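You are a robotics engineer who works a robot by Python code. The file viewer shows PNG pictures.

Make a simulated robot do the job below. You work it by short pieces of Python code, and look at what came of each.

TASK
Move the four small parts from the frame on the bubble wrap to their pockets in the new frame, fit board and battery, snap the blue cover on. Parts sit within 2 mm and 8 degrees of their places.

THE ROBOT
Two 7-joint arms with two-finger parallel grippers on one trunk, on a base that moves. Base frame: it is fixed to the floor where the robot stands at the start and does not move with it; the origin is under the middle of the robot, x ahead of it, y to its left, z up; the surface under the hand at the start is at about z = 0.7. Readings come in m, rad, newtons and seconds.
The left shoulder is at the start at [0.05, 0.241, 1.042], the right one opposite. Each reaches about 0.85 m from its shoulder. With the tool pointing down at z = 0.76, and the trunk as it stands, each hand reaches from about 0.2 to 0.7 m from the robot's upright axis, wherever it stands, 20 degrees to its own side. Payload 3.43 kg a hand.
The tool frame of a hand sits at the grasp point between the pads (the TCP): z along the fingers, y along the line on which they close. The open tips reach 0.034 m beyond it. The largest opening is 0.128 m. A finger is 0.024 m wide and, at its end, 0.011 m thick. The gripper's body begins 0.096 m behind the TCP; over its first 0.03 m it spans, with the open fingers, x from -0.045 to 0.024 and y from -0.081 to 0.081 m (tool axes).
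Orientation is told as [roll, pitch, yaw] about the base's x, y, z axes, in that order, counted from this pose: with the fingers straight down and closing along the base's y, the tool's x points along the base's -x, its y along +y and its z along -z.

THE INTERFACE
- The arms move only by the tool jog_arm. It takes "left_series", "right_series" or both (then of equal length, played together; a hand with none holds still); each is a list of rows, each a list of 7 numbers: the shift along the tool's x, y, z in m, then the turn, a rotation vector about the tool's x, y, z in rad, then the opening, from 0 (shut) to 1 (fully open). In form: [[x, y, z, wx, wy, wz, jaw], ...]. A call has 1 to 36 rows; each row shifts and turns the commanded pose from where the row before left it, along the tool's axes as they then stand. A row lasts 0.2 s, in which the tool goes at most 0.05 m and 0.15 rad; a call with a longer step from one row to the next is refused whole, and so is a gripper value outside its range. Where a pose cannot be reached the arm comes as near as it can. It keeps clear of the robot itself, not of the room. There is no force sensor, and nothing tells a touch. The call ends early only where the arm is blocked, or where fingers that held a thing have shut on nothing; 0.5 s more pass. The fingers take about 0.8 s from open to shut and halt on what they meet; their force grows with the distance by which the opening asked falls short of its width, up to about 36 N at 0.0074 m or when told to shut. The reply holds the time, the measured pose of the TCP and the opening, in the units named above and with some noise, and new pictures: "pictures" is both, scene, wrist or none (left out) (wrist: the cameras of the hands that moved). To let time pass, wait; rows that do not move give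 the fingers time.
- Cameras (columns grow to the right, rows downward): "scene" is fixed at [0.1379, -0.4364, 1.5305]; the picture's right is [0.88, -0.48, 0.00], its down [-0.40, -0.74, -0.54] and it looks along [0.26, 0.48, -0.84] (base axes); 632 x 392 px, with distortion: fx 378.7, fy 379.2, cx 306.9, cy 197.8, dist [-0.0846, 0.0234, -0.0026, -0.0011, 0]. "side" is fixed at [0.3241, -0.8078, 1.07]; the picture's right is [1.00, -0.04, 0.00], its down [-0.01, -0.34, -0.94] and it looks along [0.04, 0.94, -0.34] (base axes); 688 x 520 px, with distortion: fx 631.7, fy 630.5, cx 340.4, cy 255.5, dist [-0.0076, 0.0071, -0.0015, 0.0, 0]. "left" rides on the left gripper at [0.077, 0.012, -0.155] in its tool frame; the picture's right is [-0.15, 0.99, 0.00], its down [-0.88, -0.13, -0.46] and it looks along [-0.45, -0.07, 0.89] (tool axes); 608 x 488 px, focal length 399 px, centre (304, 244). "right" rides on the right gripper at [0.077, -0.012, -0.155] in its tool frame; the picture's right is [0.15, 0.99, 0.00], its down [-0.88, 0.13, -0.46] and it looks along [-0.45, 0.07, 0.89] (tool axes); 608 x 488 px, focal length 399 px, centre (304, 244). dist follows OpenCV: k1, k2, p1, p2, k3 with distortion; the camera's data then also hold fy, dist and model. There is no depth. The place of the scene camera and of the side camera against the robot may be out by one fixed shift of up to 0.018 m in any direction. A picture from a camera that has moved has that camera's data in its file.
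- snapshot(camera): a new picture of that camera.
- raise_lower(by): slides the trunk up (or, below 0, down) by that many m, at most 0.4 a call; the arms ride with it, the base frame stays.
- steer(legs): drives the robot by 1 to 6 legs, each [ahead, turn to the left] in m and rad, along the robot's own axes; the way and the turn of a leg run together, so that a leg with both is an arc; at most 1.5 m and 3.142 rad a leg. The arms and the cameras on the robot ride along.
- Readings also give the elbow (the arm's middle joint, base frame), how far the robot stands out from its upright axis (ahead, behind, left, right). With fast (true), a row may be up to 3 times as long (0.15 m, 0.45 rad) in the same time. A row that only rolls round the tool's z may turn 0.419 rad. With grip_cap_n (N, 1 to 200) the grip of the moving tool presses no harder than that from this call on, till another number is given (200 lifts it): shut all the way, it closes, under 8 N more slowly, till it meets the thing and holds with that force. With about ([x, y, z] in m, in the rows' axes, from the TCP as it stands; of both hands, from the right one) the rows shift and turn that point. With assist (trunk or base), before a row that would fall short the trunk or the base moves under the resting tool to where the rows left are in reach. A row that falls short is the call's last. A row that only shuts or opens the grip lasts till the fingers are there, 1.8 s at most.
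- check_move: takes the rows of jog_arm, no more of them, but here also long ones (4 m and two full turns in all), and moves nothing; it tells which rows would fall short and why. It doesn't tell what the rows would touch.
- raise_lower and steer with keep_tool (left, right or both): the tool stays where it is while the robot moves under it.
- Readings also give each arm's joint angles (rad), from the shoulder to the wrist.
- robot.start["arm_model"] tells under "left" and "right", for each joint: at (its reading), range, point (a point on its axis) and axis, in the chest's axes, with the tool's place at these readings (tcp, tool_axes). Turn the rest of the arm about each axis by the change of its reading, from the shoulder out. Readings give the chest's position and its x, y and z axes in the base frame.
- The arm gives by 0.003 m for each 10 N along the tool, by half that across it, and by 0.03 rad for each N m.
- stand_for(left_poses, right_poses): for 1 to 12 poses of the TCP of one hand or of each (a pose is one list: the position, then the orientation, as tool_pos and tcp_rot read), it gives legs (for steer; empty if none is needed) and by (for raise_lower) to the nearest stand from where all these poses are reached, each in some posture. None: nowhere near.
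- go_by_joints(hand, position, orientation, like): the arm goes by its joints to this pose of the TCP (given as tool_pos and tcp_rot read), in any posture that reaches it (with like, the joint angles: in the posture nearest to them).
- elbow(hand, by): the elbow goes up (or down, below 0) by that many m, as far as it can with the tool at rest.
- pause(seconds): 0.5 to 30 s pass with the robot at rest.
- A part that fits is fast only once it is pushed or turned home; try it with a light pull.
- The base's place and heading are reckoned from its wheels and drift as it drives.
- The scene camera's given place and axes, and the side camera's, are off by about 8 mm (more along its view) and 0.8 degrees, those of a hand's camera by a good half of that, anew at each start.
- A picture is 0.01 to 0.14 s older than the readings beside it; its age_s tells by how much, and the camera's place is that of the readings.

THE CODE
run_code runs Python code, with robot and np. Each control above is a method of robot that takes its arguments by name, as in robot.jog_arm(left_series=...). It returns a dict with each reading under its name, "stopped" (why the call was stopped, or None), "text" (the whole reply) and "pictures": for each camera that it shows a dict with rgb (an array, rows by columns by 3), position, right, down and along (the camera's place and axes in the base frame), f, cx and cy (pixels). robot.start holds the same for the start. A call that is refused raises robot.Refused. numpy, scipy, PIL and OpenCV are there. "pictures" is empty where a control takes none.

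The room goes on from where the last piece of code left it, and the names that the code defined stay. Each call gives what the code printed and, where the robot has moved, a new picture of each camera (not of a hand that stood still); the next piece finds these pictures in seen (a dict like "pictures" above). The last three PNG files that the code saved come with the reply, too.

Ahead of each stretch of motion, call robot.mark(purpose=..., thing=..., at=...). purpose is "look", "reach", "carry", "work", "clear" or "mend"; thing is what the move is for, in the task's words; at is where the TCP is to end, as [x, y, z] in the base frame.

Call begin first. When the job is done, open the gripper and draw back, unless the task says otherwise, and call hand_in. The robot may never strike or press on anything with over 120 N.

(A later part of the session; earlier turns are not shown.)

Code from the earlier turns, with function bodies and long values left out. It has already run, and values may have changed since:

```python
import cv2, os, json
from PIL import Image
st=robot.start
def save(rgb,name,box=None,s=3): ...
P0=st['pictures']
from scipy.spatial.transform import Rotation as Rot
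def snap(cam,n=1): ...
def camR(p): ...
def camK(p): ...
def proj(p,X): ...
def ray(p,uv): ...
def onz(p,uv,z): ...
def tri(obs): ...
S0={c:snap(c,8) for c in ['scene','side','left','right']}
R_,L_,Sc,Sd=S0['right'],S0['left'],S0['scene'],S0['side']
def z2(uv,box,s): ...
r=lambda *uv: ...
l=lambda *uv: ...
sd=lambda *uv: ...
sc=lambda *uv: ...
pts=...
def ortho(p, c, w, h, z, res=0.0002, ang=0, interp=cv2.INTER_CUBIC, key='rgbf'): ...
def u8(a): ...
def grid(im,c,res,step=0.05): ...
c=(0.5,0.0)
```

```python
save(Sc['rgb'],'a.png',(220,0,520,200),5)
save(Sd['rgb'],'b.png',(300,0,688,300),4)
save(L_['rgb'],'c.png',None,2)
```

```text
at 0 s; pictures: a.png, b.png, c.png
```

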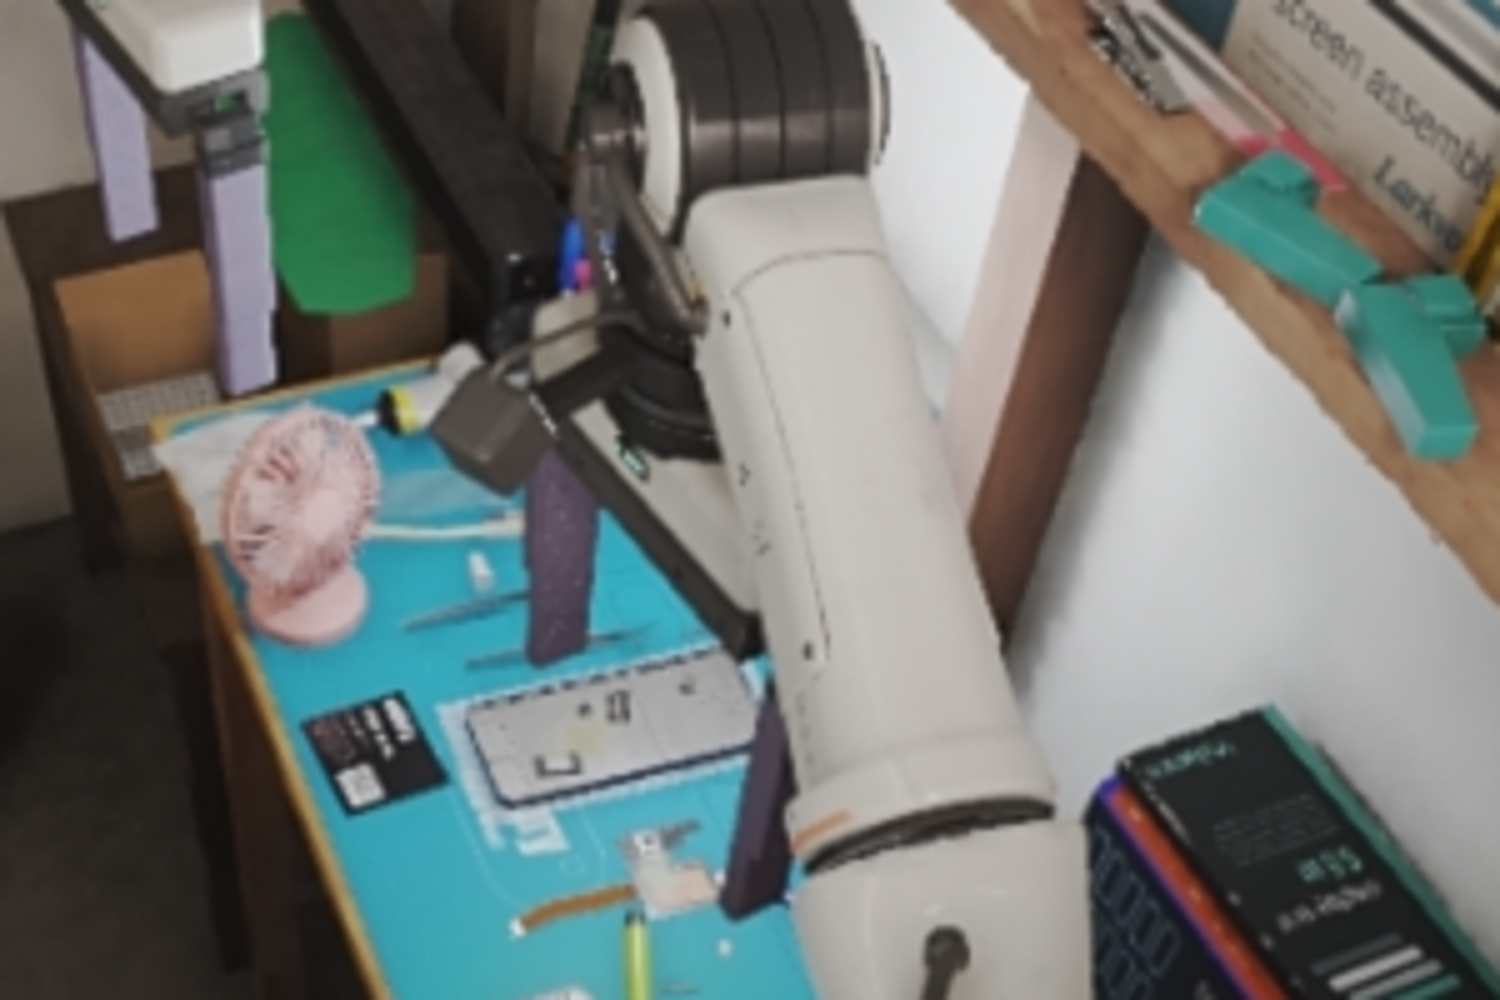

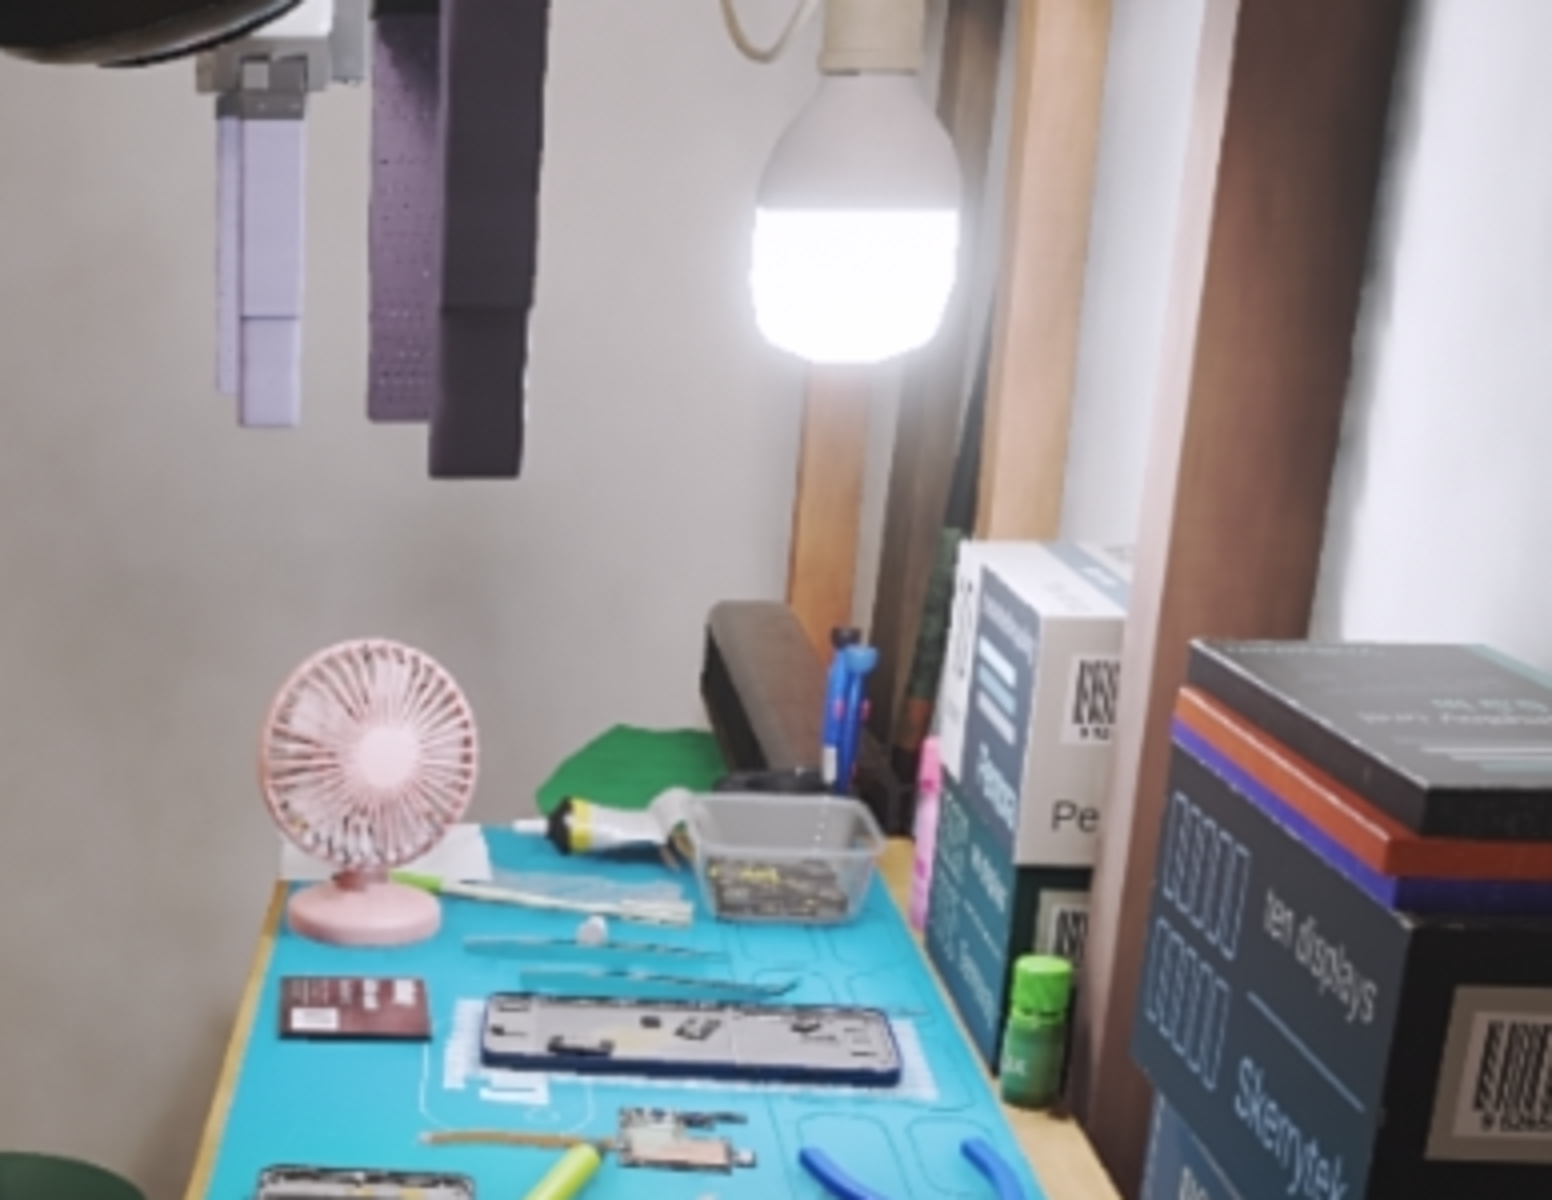

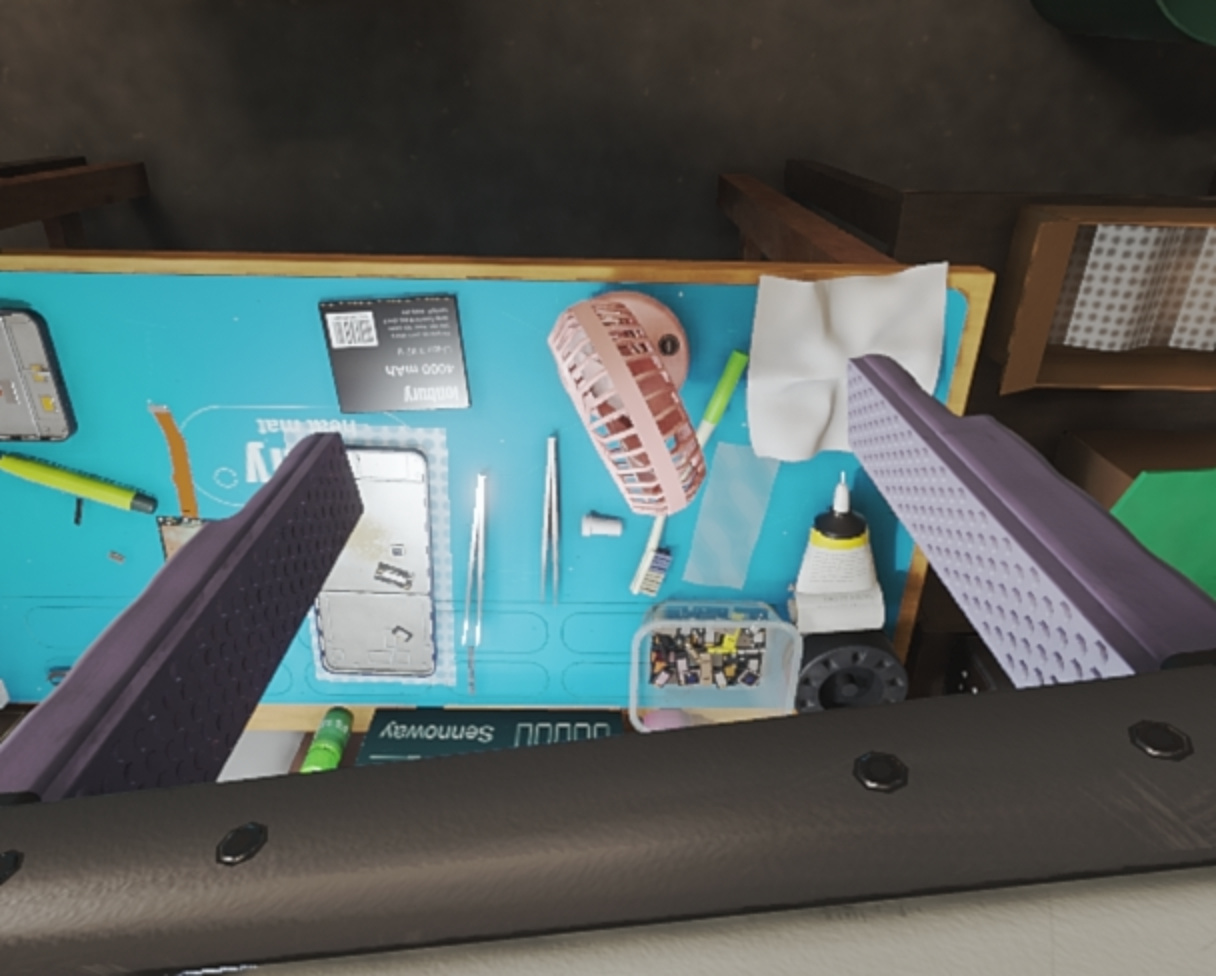

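```python
ps=[robot.snapshot(camera='left') for i in range(6)]
print(ps[0].keys())
for r_ in ps:
    p=r_['pictures']['left']; print(p['position'],p['along'],p['right'],p['age_s'],p['rgb'].mean((0,1)))
d=(ps[0]['pictures']['left']['rgb'].astype(float)-ps[1]['pictures']['left']['rgb'])
save(u8(d*4+128),'a.png',None,1.5)
R0=np.diag([-1.,1,-1])
def Rof(rpy): return Rot.from_euler('xyz',rpy).as_matrix()@R0
def rpyof(R): return Rot.from_matrix(R@R0).as_euler('xyz')
for h in ['left','right']:
    R=Rof(st[h+'_tcp_rot']); p=P0[h]
    print(R.T@(p['position']-st[h+'_tool_pos']), R.T@camR(p))
print(st['left_tool_pos'],st['left_tcp_rot'],st['left_joint angles'])
print([m for m in dir(robot) if not m.startswith('_')])
```

```text
dict_keys(['stopped', 'text', 'taken', 'pictures'])
[0.3339 0.3244 1.1313] [ 0.4507 -0.0671 -0.8902] [ 1.466e-01  9.892e-01 -4.000e-04] 0.019 [79.44851097 91.18404538 89.64975194]
[0.3339 0.3244 1.1313] [ 0.4507 -0.0671 -0.8902] [ 1.466e-01  9.892e-01 -4.000e-04] 0.019 [ 90.13953974 103.20737503 101.49457372]
[0.3339 0.3244 1.1313] [ 0.4507 -0.0671 -0.8902] [ 1.466e-01  9.892e-01 -4.000e-04] 0.019 [73.69161858 84.70356652 83.26126375]
[0.3339 0.3244 1.1313] [ 0.4507 -0.0671 -0.8902] [ 1.466e-01  9.892e-01 -4.000e-04] 0.019 [73.27277691 84.23976084 82.80408083]
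[0.3339 0.3244 1.1313] [ 0.4507 -0.0671 -0.8902] [ 1.466e-01  9.892e-01 -4.000e-04] 0.019 [78.17463533 89.74644764 88.2368084 ]
[0.3339 0.3244 1.1313] [ 0.4507 -0.0671 -0.8902] [ 1.466e-01  9.892e-01 -4.000e-04] 0.019 [79.27660564 90.99101461 89.46027691]
[ 0.07678856  0.01147679 -0.1551    ] [[-1.47589127e-01 -8.80369260e-01 -4.50632675e-01]
 [ 9.89052905e-01 -1.31180435e-01 -6.75506664e-02]
 [ 4.00000000e-04 -4.55600000e-01  8.90200000e-01]]
[ 0.07695586 -0.01314417 -0.15583634] [[ 0.14589993 -0.88024406 -0.45149007]
 [ 0.98929936  0.13035632  0.06551012]
 [ 0.0011352  -0.45625034  0.88991491]]
[0.4107, 0.313, 0.9762] [0.0, 0.0, 0.001] [1.763, 1.049, -1.253, 1.822, 1.803, -2.011, 0.841]
['Refused', 'start']
at 0 s; pictures: a.png
```

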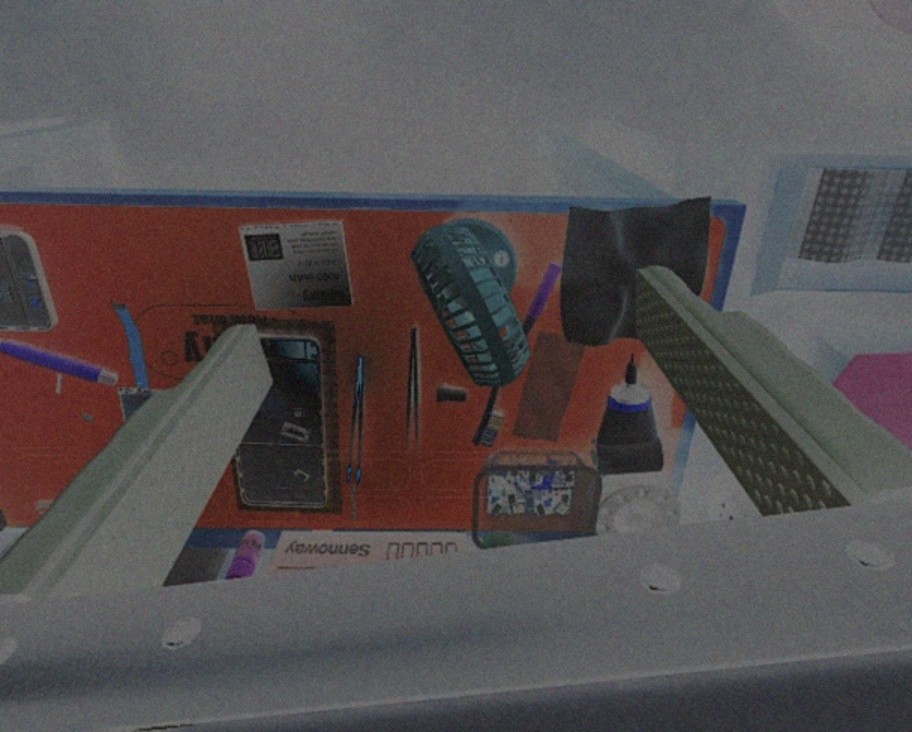

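```python
from scipy.interpolate import CubicSpline, PchipInterpolator
CMD={'left':[np.array([0.4107,0.3128,0.9762]),Rof([0,0,0]),1.0],'right':[np.array([0.435,-0.068,1.0058]),Rof([0,0,0]),1.0]}
LOG=[]
def Rd(yaw,pitch=0,roll=0): return Rof(np.radians([roll,pitch,yaw]))
def plan(hand,way,v=0.04,w=0.12,nmin=2,n=None,ease=True):
    """way: list of (pos,R,gap in m or None); flowing path through the points"""
    p0,Ra,j0=CMD[hand]
    P=[p0];Rs=[Ra];J=[j0]
    for p,R,g in way:
        P.append(np.array(p,float) if p is not None else P[-1]); Rs.append(R if R is not None else Rs[-1]); J.append(J[-1] if g is None else g/0.128)
    T=[0]
    for i in range(1,len(P)):
        T.append(T[-1]+max(np.linalg.norm(P[i]-P[i-1])/v,Rot.from_matrix(Rs[i-1].T@Rs[i]).magnitude()/w,0.3))
    T=np.array(T)
    rv=np.array([Rot.from_matrix(R@Ra.T).as_rotvec() for R in Rs])
    fp=PchipInterpolator(T,np.array(P)); fr=PchipInterpolator(T,rv)
    N=n or max(nmin,int(np.ceil(T[-1]*(1.2 if ease else 1))))
    while True:
        s=np.arange(N+1)/N
        if ease: s=s-0.4*np.sin(2*np.pi*s)/(2*np.pi)
        t=s*T[-1]; pp=fp(t); RR=[Rot.from_rotvec(x).as_matrix()@Ra for x in fr(t)]; jj=np.interp(t,T,J)
        rows=[np.r_[RR[i].T@(pp[i+1]-pp[i]),Rot.from_matrix(RR[i].T@RR[i+1]).as_rotvec(),np.clip(jj[i+1],0,1)] for i in range(N)]
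        if all(np.linalg.norm(x[:3])<0.0495 and np.linalg.norm(x[3:6])<0.148 for x in rows): break
        N+=1
    return [x.tolist() for x in rows],[P[-1],Rs[-1],J[-1]]
def report(r,hand):
    p=np.array(r[hand+'_tool_pos']); 
    print(hand,'t',r['time'],'stopped',r['stopped'],'pos',p,'err mm',((p-CMD[hand][0])*1e3).round(1),'rot',np.degrees(r[hand+'_tcp_rot']).round(2),'gap',r[hand+'_finger_gap'],'q',r[hand+'_joint angles'],'elbow',r[hand+'_elbow'],'chest',r['chest position'])
def go(hand,way,cap=None,hold=0,**k):
    rows,end=plan(hand,way,**k)
    rows+= [[0,0,0,0,0,0,rows[-1][6]]]*hold
    kw={hand+'_series':rows,'pictures':'wrist'}
    if cap: kw['grip_cap_n']=cap
    r=robot.jog_arm(**kw); CMD[hand]=end; LOG.append((hand,[np.copy(x) for x in end],r)); report(r,hand)
    if r['stopped'] or 'short' in r['text']: print(r['text'])
    return r
def chk(hand,way,**k):
    rows,end=plan(hand,way,**k); r=robot.check_move(**{hand+'_series':rows}); print(len(rows),r['text']); return r
chk('right',[((0.38,-0.36,0.96),Rd(-5),None)])
chk('left',[((0.45,0.17,0.90),Rd(-5),None),((0.53,0.135,0.755),Rd(-5),None)])
chk('left',[((0.45,0.17,0.90),Rd(-5),None),((0.62,0.15,0.755),Rd(-5),None)])
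chk('left',[((0.45,0.17,0.90),Rd(-5),None),((0.39,-0.14,0.755),Rd(-98),None)])
```

```text
10 every row is in reach
11 every row is in reach
12 every row is in reach
22 left hand would fall short: row 11, 12, 13, 14, 15, 16, 17, 18, 19, 20, 21, 22 (row 11: the arm would meet the other arm; short by 0.009 m and 0.035 rad; the last pose is in reach with the trunk moved by 0.05 m; with assist the robot looks for a place from which the rows are in reach)
at 0 s; pictures: scene, side
```

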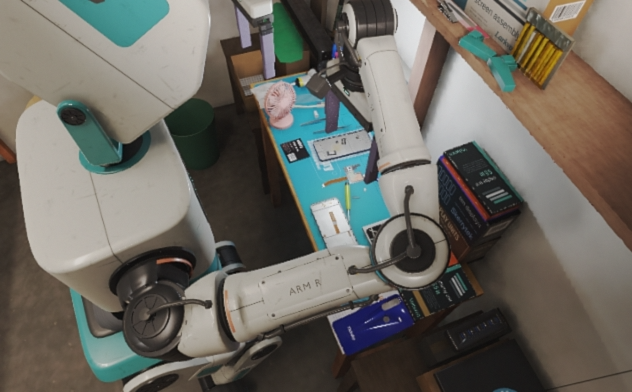

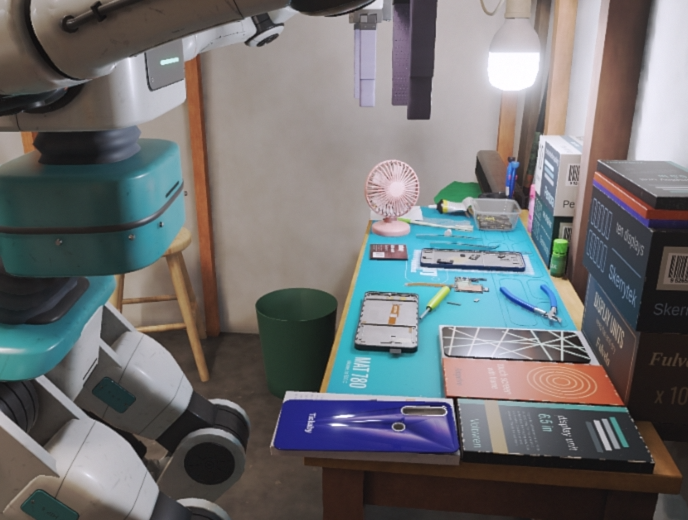

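```python
w=[((0.35,-0.35,0.95),Rd(-5),None)]
c_=chk('right',w)
if 'every row' in c_['text']:
    robot.mark(purpose='reach',thing='blue cover',at=[0.35,-0.35,0.95])
    r=go('right',w)
    print(r['text'])
    S1={c:snap(c,6) for c in ['scene','side','right']}
    p=S1['right'];R=Rof(r['right_tcp_rot']);print(R.T@(p['position']-r['right_tool_pos']), CMD['right'][1].T@(p['position']-CMD['right'][0]))
    save(S1['scene']['rgb'],'a.png',(220,0,520,200),5)
    save(S1['right']['rgb'],'b.png',(0,0,608,340),2.6)
```

```text
9 every row is in reach
right t 2.3 stopped None pos [ 0.3513 -0.3489  0.9478] err mm [ 1.3  1.1 -2.2] rot [ 0.   -0.11 -4.64] gap 0.1281 q [1.913, 1.318, -1.457, 2.056, -1.274, 1.915, -2.265] elbow [0.1415, -0.5363, 1.0776] chest [0.0008, -0.0001, 1.0417]
time: 2.3
left_tool_pos: [0.4107, 0.3132, 0.9761]
left_tcp_rot: [-0.002, 0.002, 0.001]
left_finger_gap: 0.1279
left_joint angles: [1.763, 1.049, -1.253, 1.822, 1.803, -2.011, 0.841]
left_elbow: [0.217, 0.504, 1.0807]
right_tool_pos: [0.3513, -0.3489, 0.9478]
right_tcp_rot: [0.0, -0.002, -0.081]
right_finger_gap: 0.1281
right_joint angles: [1.913, 1.318, -1.457, 2.056, -1.274, 1.915, -2.265]
right_elbow: [0.1415, -0.5363, 1.0776]
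right joints allow a turn about the tool's z of: [5.236, -0.698]
trunk travel left (down, up): [-0.213, 0.188]
robot x, y, heading: [0.0014, -0.0003, -0.004]
stands out: [0.459, 0.28, 0.569, 0.6]
chest position: [0.0008, -0.0001, 1.0417]
chest axes: [[1.0, 0.0, 0.0], [0.0, 1.0, -0.0001], [0.0, 0.0001, 1.0]]
[ 0.07783679 -0.01246391 -0.15555598] [ 0.07686893 -0.01174426 -0.1532    ]
at 2 s; pictures: scene, right, side, a.png, b.png
```

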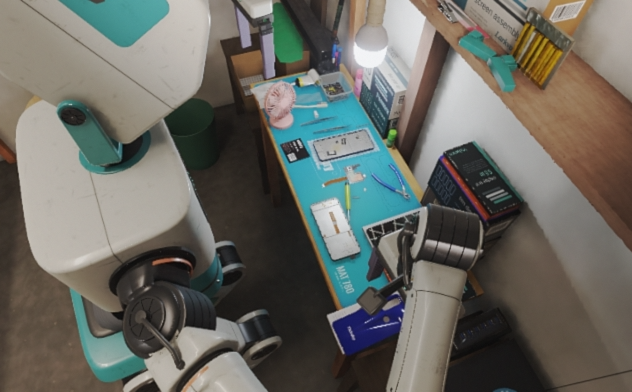

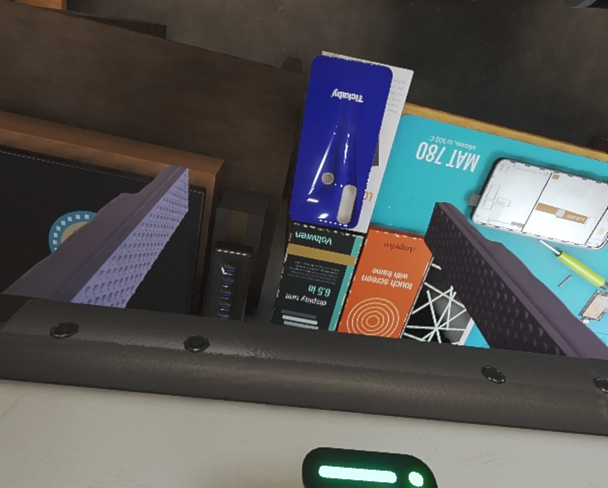

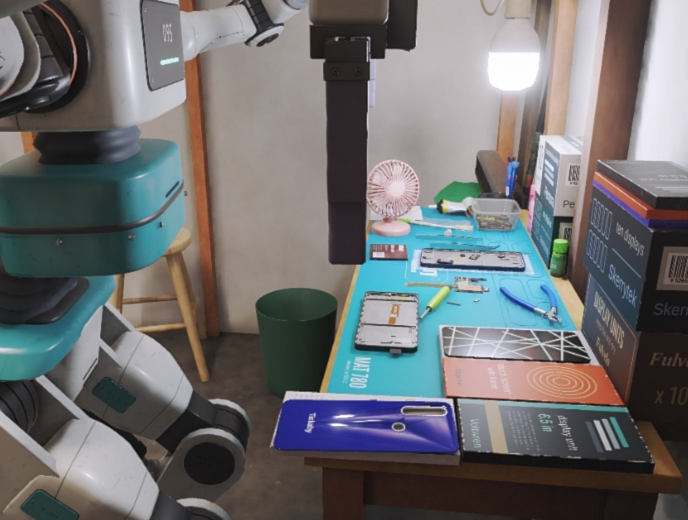

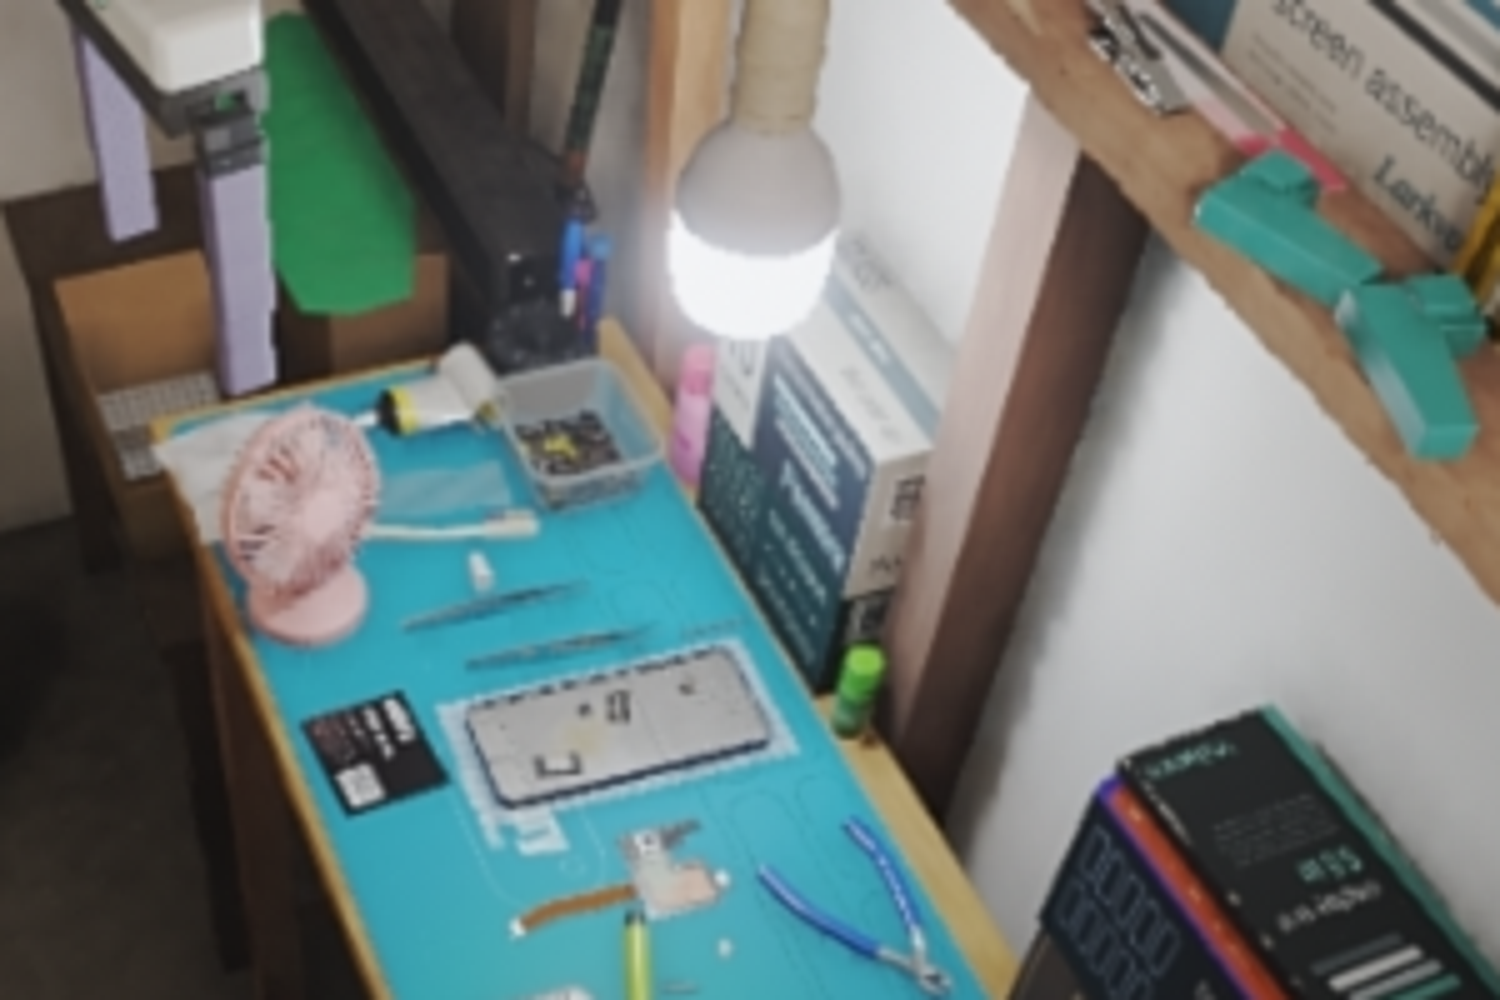

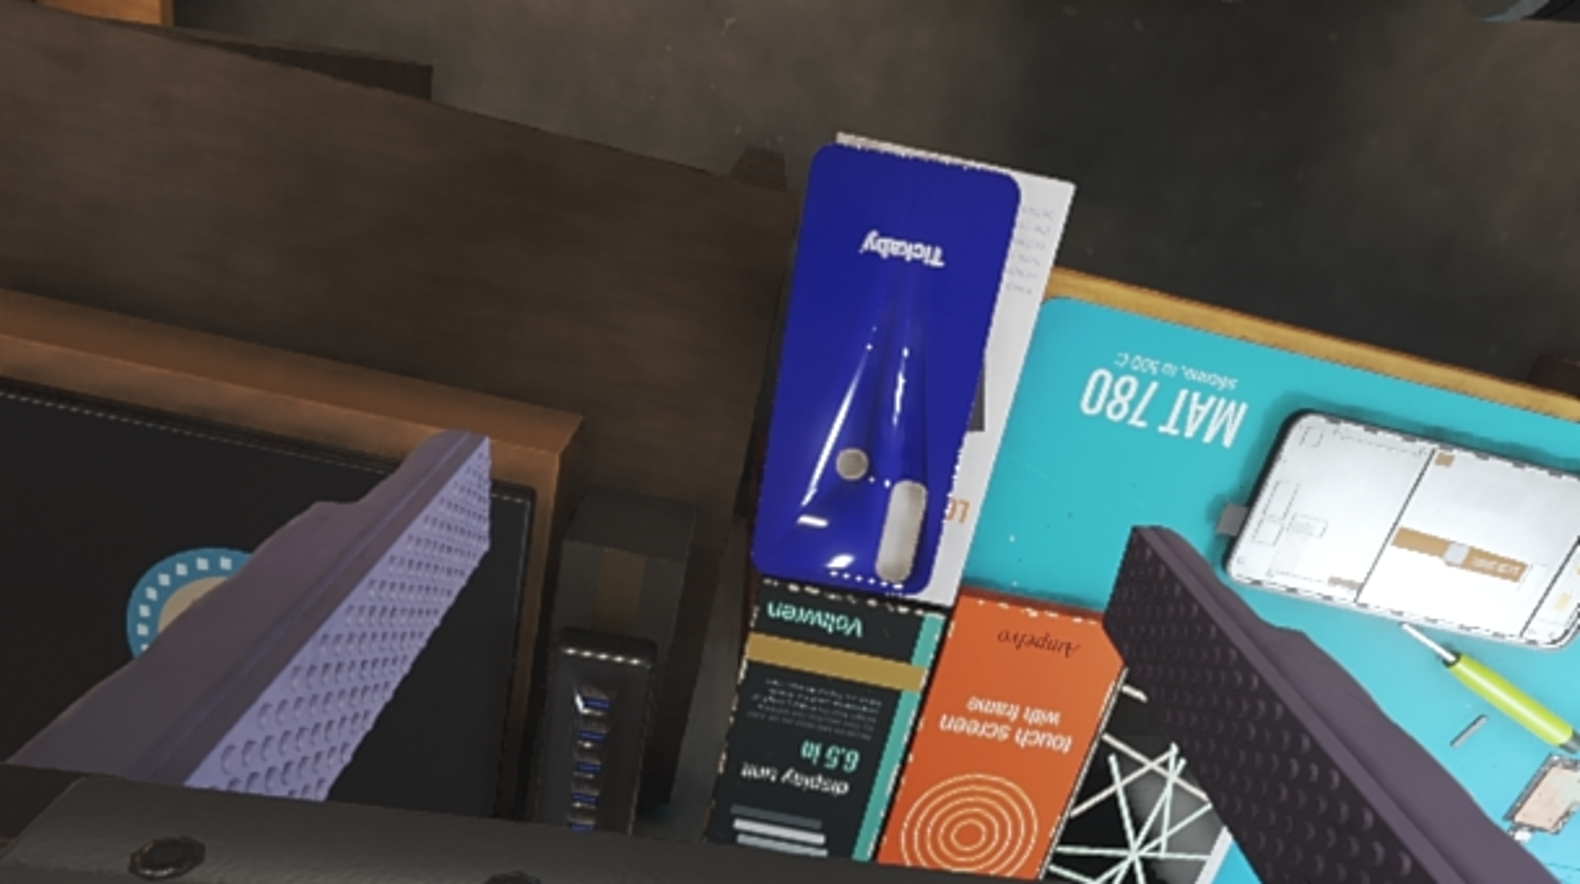

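```python
Sc,Sd=S1['scene'],S1['side']
X,e=tri([(Sc,(371,38.5)),(Sd,(514,52))]);print('bulb eq',X,e,'diam',51/631.7*((X-Sd['position'])@Sd['along']))
BULB=X
d=ray(Sd,(511,90))[0];print('bulb bottom',Sd['position']+d*(X[1]-Sd['position'][1])/d[1])
print('fan top',tri([(Sc,(280.5,82)),(Sd,(393,159.5))]))
print('post foot',onz(Sc,(220+888/5,745/5),0.71),onz(Sc,(220+945/5,825/5),0.71))
print('green bottle',tri([(Sc,(220+863/5,655/5)),(Sd,(560,240))]))
print('box corner',tri([(Sc,(220+876/5,462/5)),(Sd,(300+1040/4,617/4))]))
print('stack corner',tri([(Sc,(443.5,152)),(Sd,(300+1190/4,641/4))]))
AM=st['arm_model']
def fk(hand,q,chest=(0.0008,-0.0002,1.0417)):
    m=AM[hand]; T=np.eye(4); pts=[];axs=[]
    for i in range(7):
        p=np.array(m['point'][i]);a=np.array(m['axis'][i]);a=a/np.linalg.norm(a)
        pts.append(T[:3,:3]@p+T[:3,3]+chest);axs.append(T[:3,:3]@a)
        R=Rot.from_rotvec(a*(q[i]-m['at'][i])).as_matrix();M=np.eye(4);M[:3,:3]=R;M[:3,3]=p-R@p;T=T@M
    return T[:3,:3]@m['tcp']+T[:3,3]+chest, T[:3,:3]@np.array(m['tool_axes']).T,np.array(pts),np.array(axs)
t,R,pp,aa=fk('right',r['right_joint angles']);print(t,np.degrees(rpyof(R)),pp,aa[5])
print(proj(Sc,pp), 'mm/px',(pp[5]-Sc['position'])@Sc['along']/378.7)
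save(Sc['rgb'],'a.png',(330,180,520,392),5)
save(Sd['rgb'],'b.png',(170,0,440,130),5)
c=(0.575,0.145)
a=np.hstack([ortho(p,c,0.11,0.19,0.72,0.0002) for p in [Sc,Sd,L_]])
Image.fromarray(u8(a)).save('c.png')
```

```text
bulb eq [0.61142092 0.1375006  1.03901698] [array([ 0.1, -0.1]), array([-0.2,  0.1])] diam 0.0734875836673198
bulb bottom [0.61218833 0.1375006  0.98592321]
fan top (array([0.46364919, 0.3086476 , 0.85130393]), [array([-0.5,  0.4]), array([ 0.9, -0.4])])
post foot [0.69868983 0.05167957 0.71      ] [ 0.69236768 -0.01009131  0.71      ]
green bottle (array([0.68444964, 0.07274524, 0.77289563]), [array([ 0.7, -0.4]), array([-1.5,  0.6])])
box corner (array([0.67605852, 0.08992043, 0.89841461]), [array([ 0.7, -0.4]), array([-1.3,  0.7])])
stack corner (array([ 0.62958733, -0.13342868,  0.93343241]), [array([ 1.4, -0.7]), array([-2.7,  1.3])])
[ 0.35136862 -0.34917406  0.94812324] [ 0.18275285 -0.12558375 -4.63830062] [[ 0.0508     -0.1769      1.0417    ]
 [ 0.0508     -0.2413      1.0417    ]
 [ 0.07263315 -0.33138317  1.04952471]
 [ 0.14109874 -0.53651393  1.07625906]
 [ 0.21662861 -0.48685602  1.11453271]
 [ 0.35076145 -0.34991697  1.18412133]
 [ 0.35095694 -0.34968356  1.12912209]] [-7.14208514e-01  6.99932924e-01  3.16344934e-04]
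[[160.30461773 278.16995012]
 [175.30321199 319.70310159]
 [215.67101333 376.24759447]
 [360.51072113 536.60724274]
 [404.67792252 441.24491538]
 [446.77792433 235.54815435]
 [432.00536041 257.17851784]] mm/px 0.0010232513463764583
at 2 s; pictures: a.png, b.png, c.png
```

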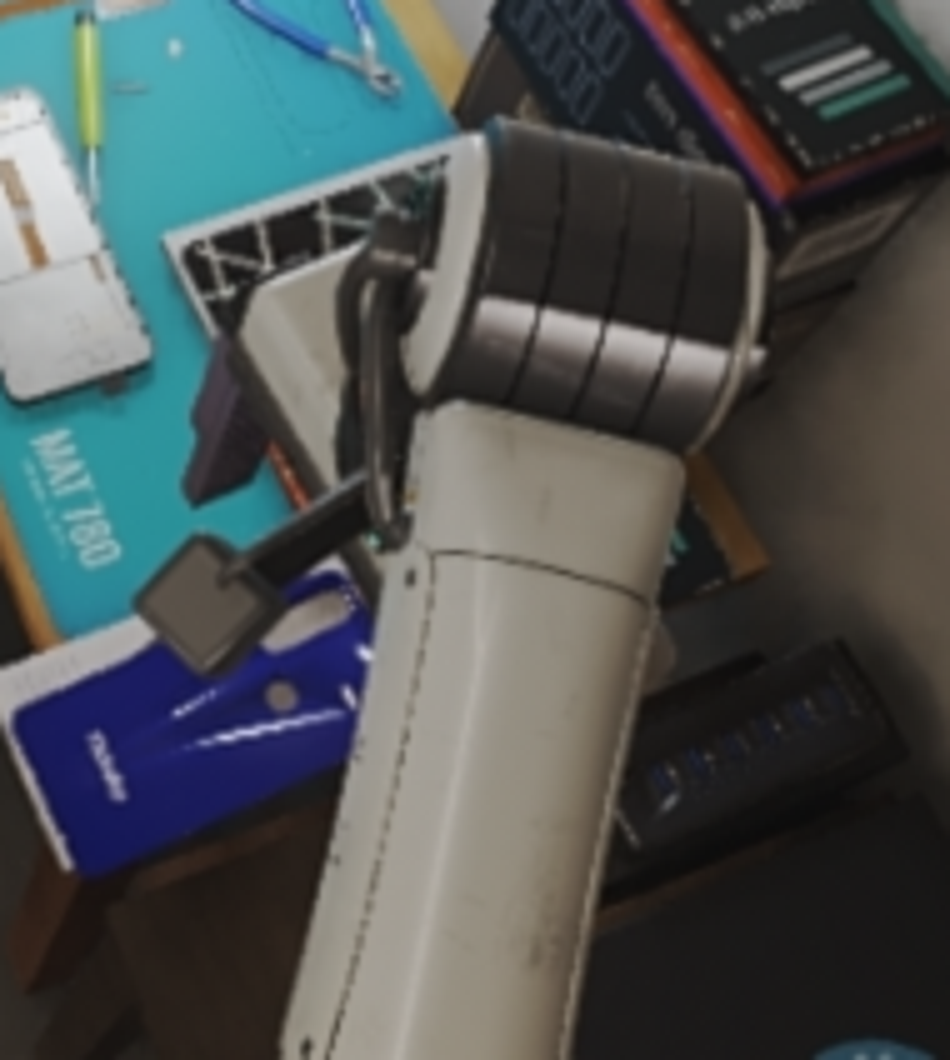

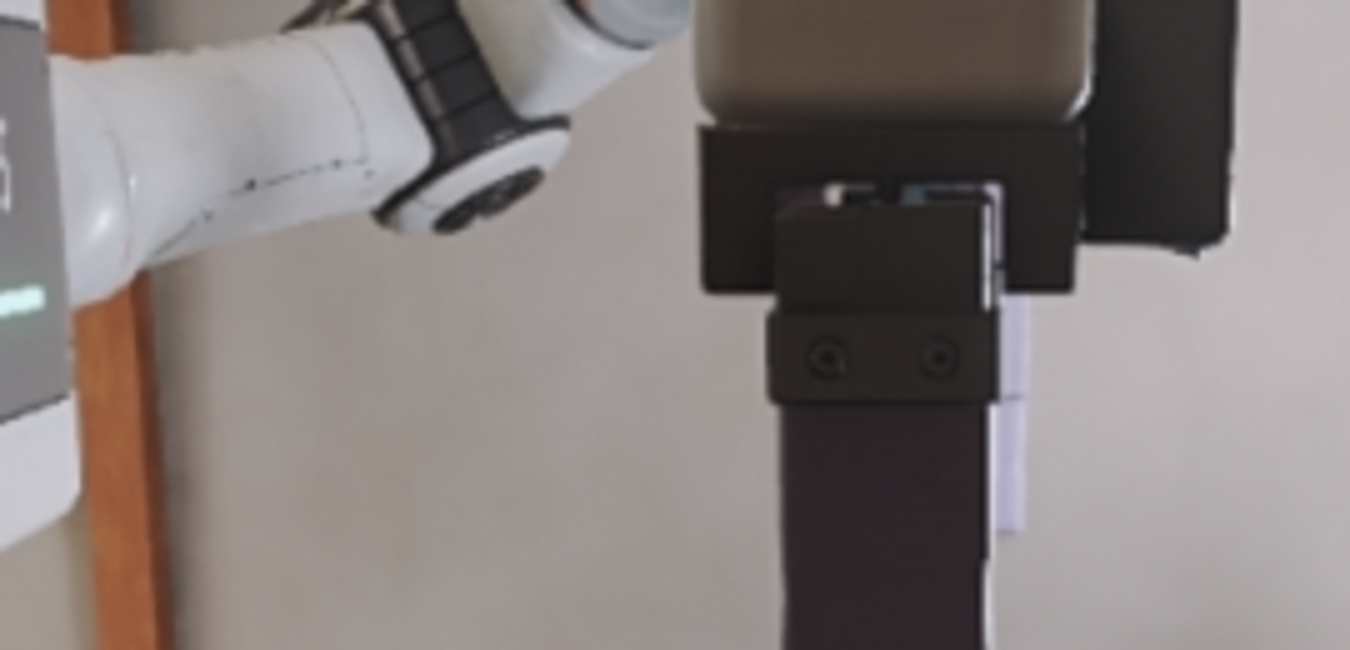

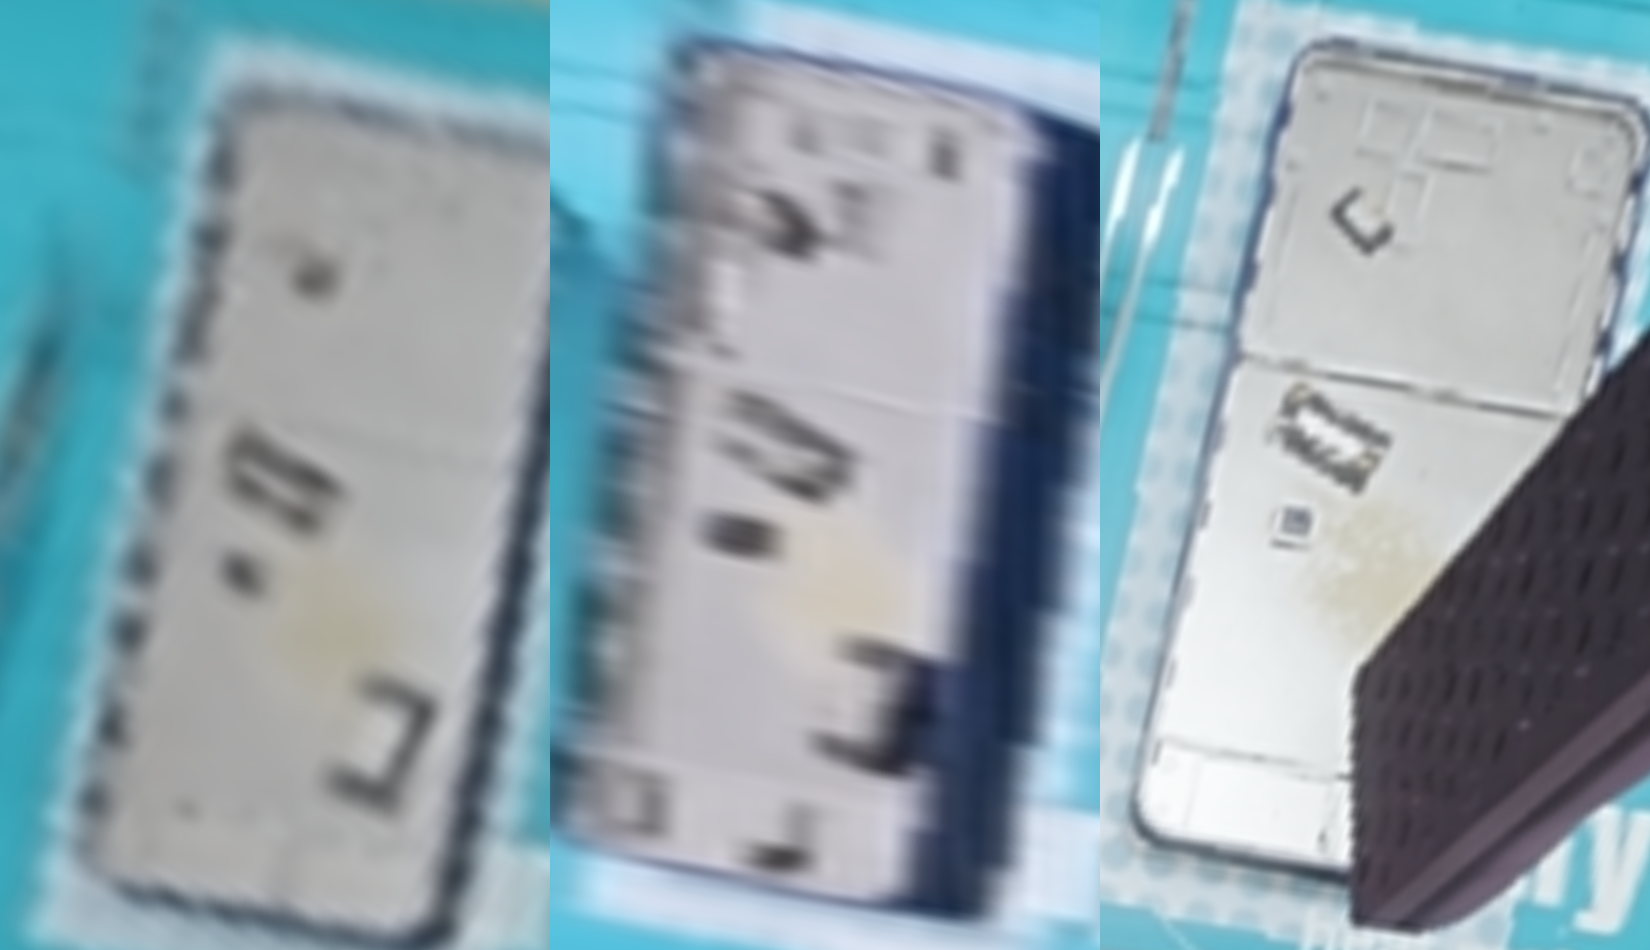

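```python
S1['right']=snap('right',12)
c=(0.417,-0.075)
def stretch(a,lo,hi): return u8((a-lo)/(hi-lo)*255)
a=np.hstack([stretch(ortho(p,c,0.09,0.19,0.715,0.00018,np.radians(-98)),lo,hi) for p,lo,hi in [(S0['right'],110,220),(S1['right'],120,255),(Sd,80,220)]])
Image.fromarray(a).save('a.png')
save(Sd['rgb'],'b.png',(345,280,435,365),14)
save(Sd['rgb'],'c.png',(405,235,535,305),12)
```

```text
at 2 s; pictures: a.png, b.png, c.png
```

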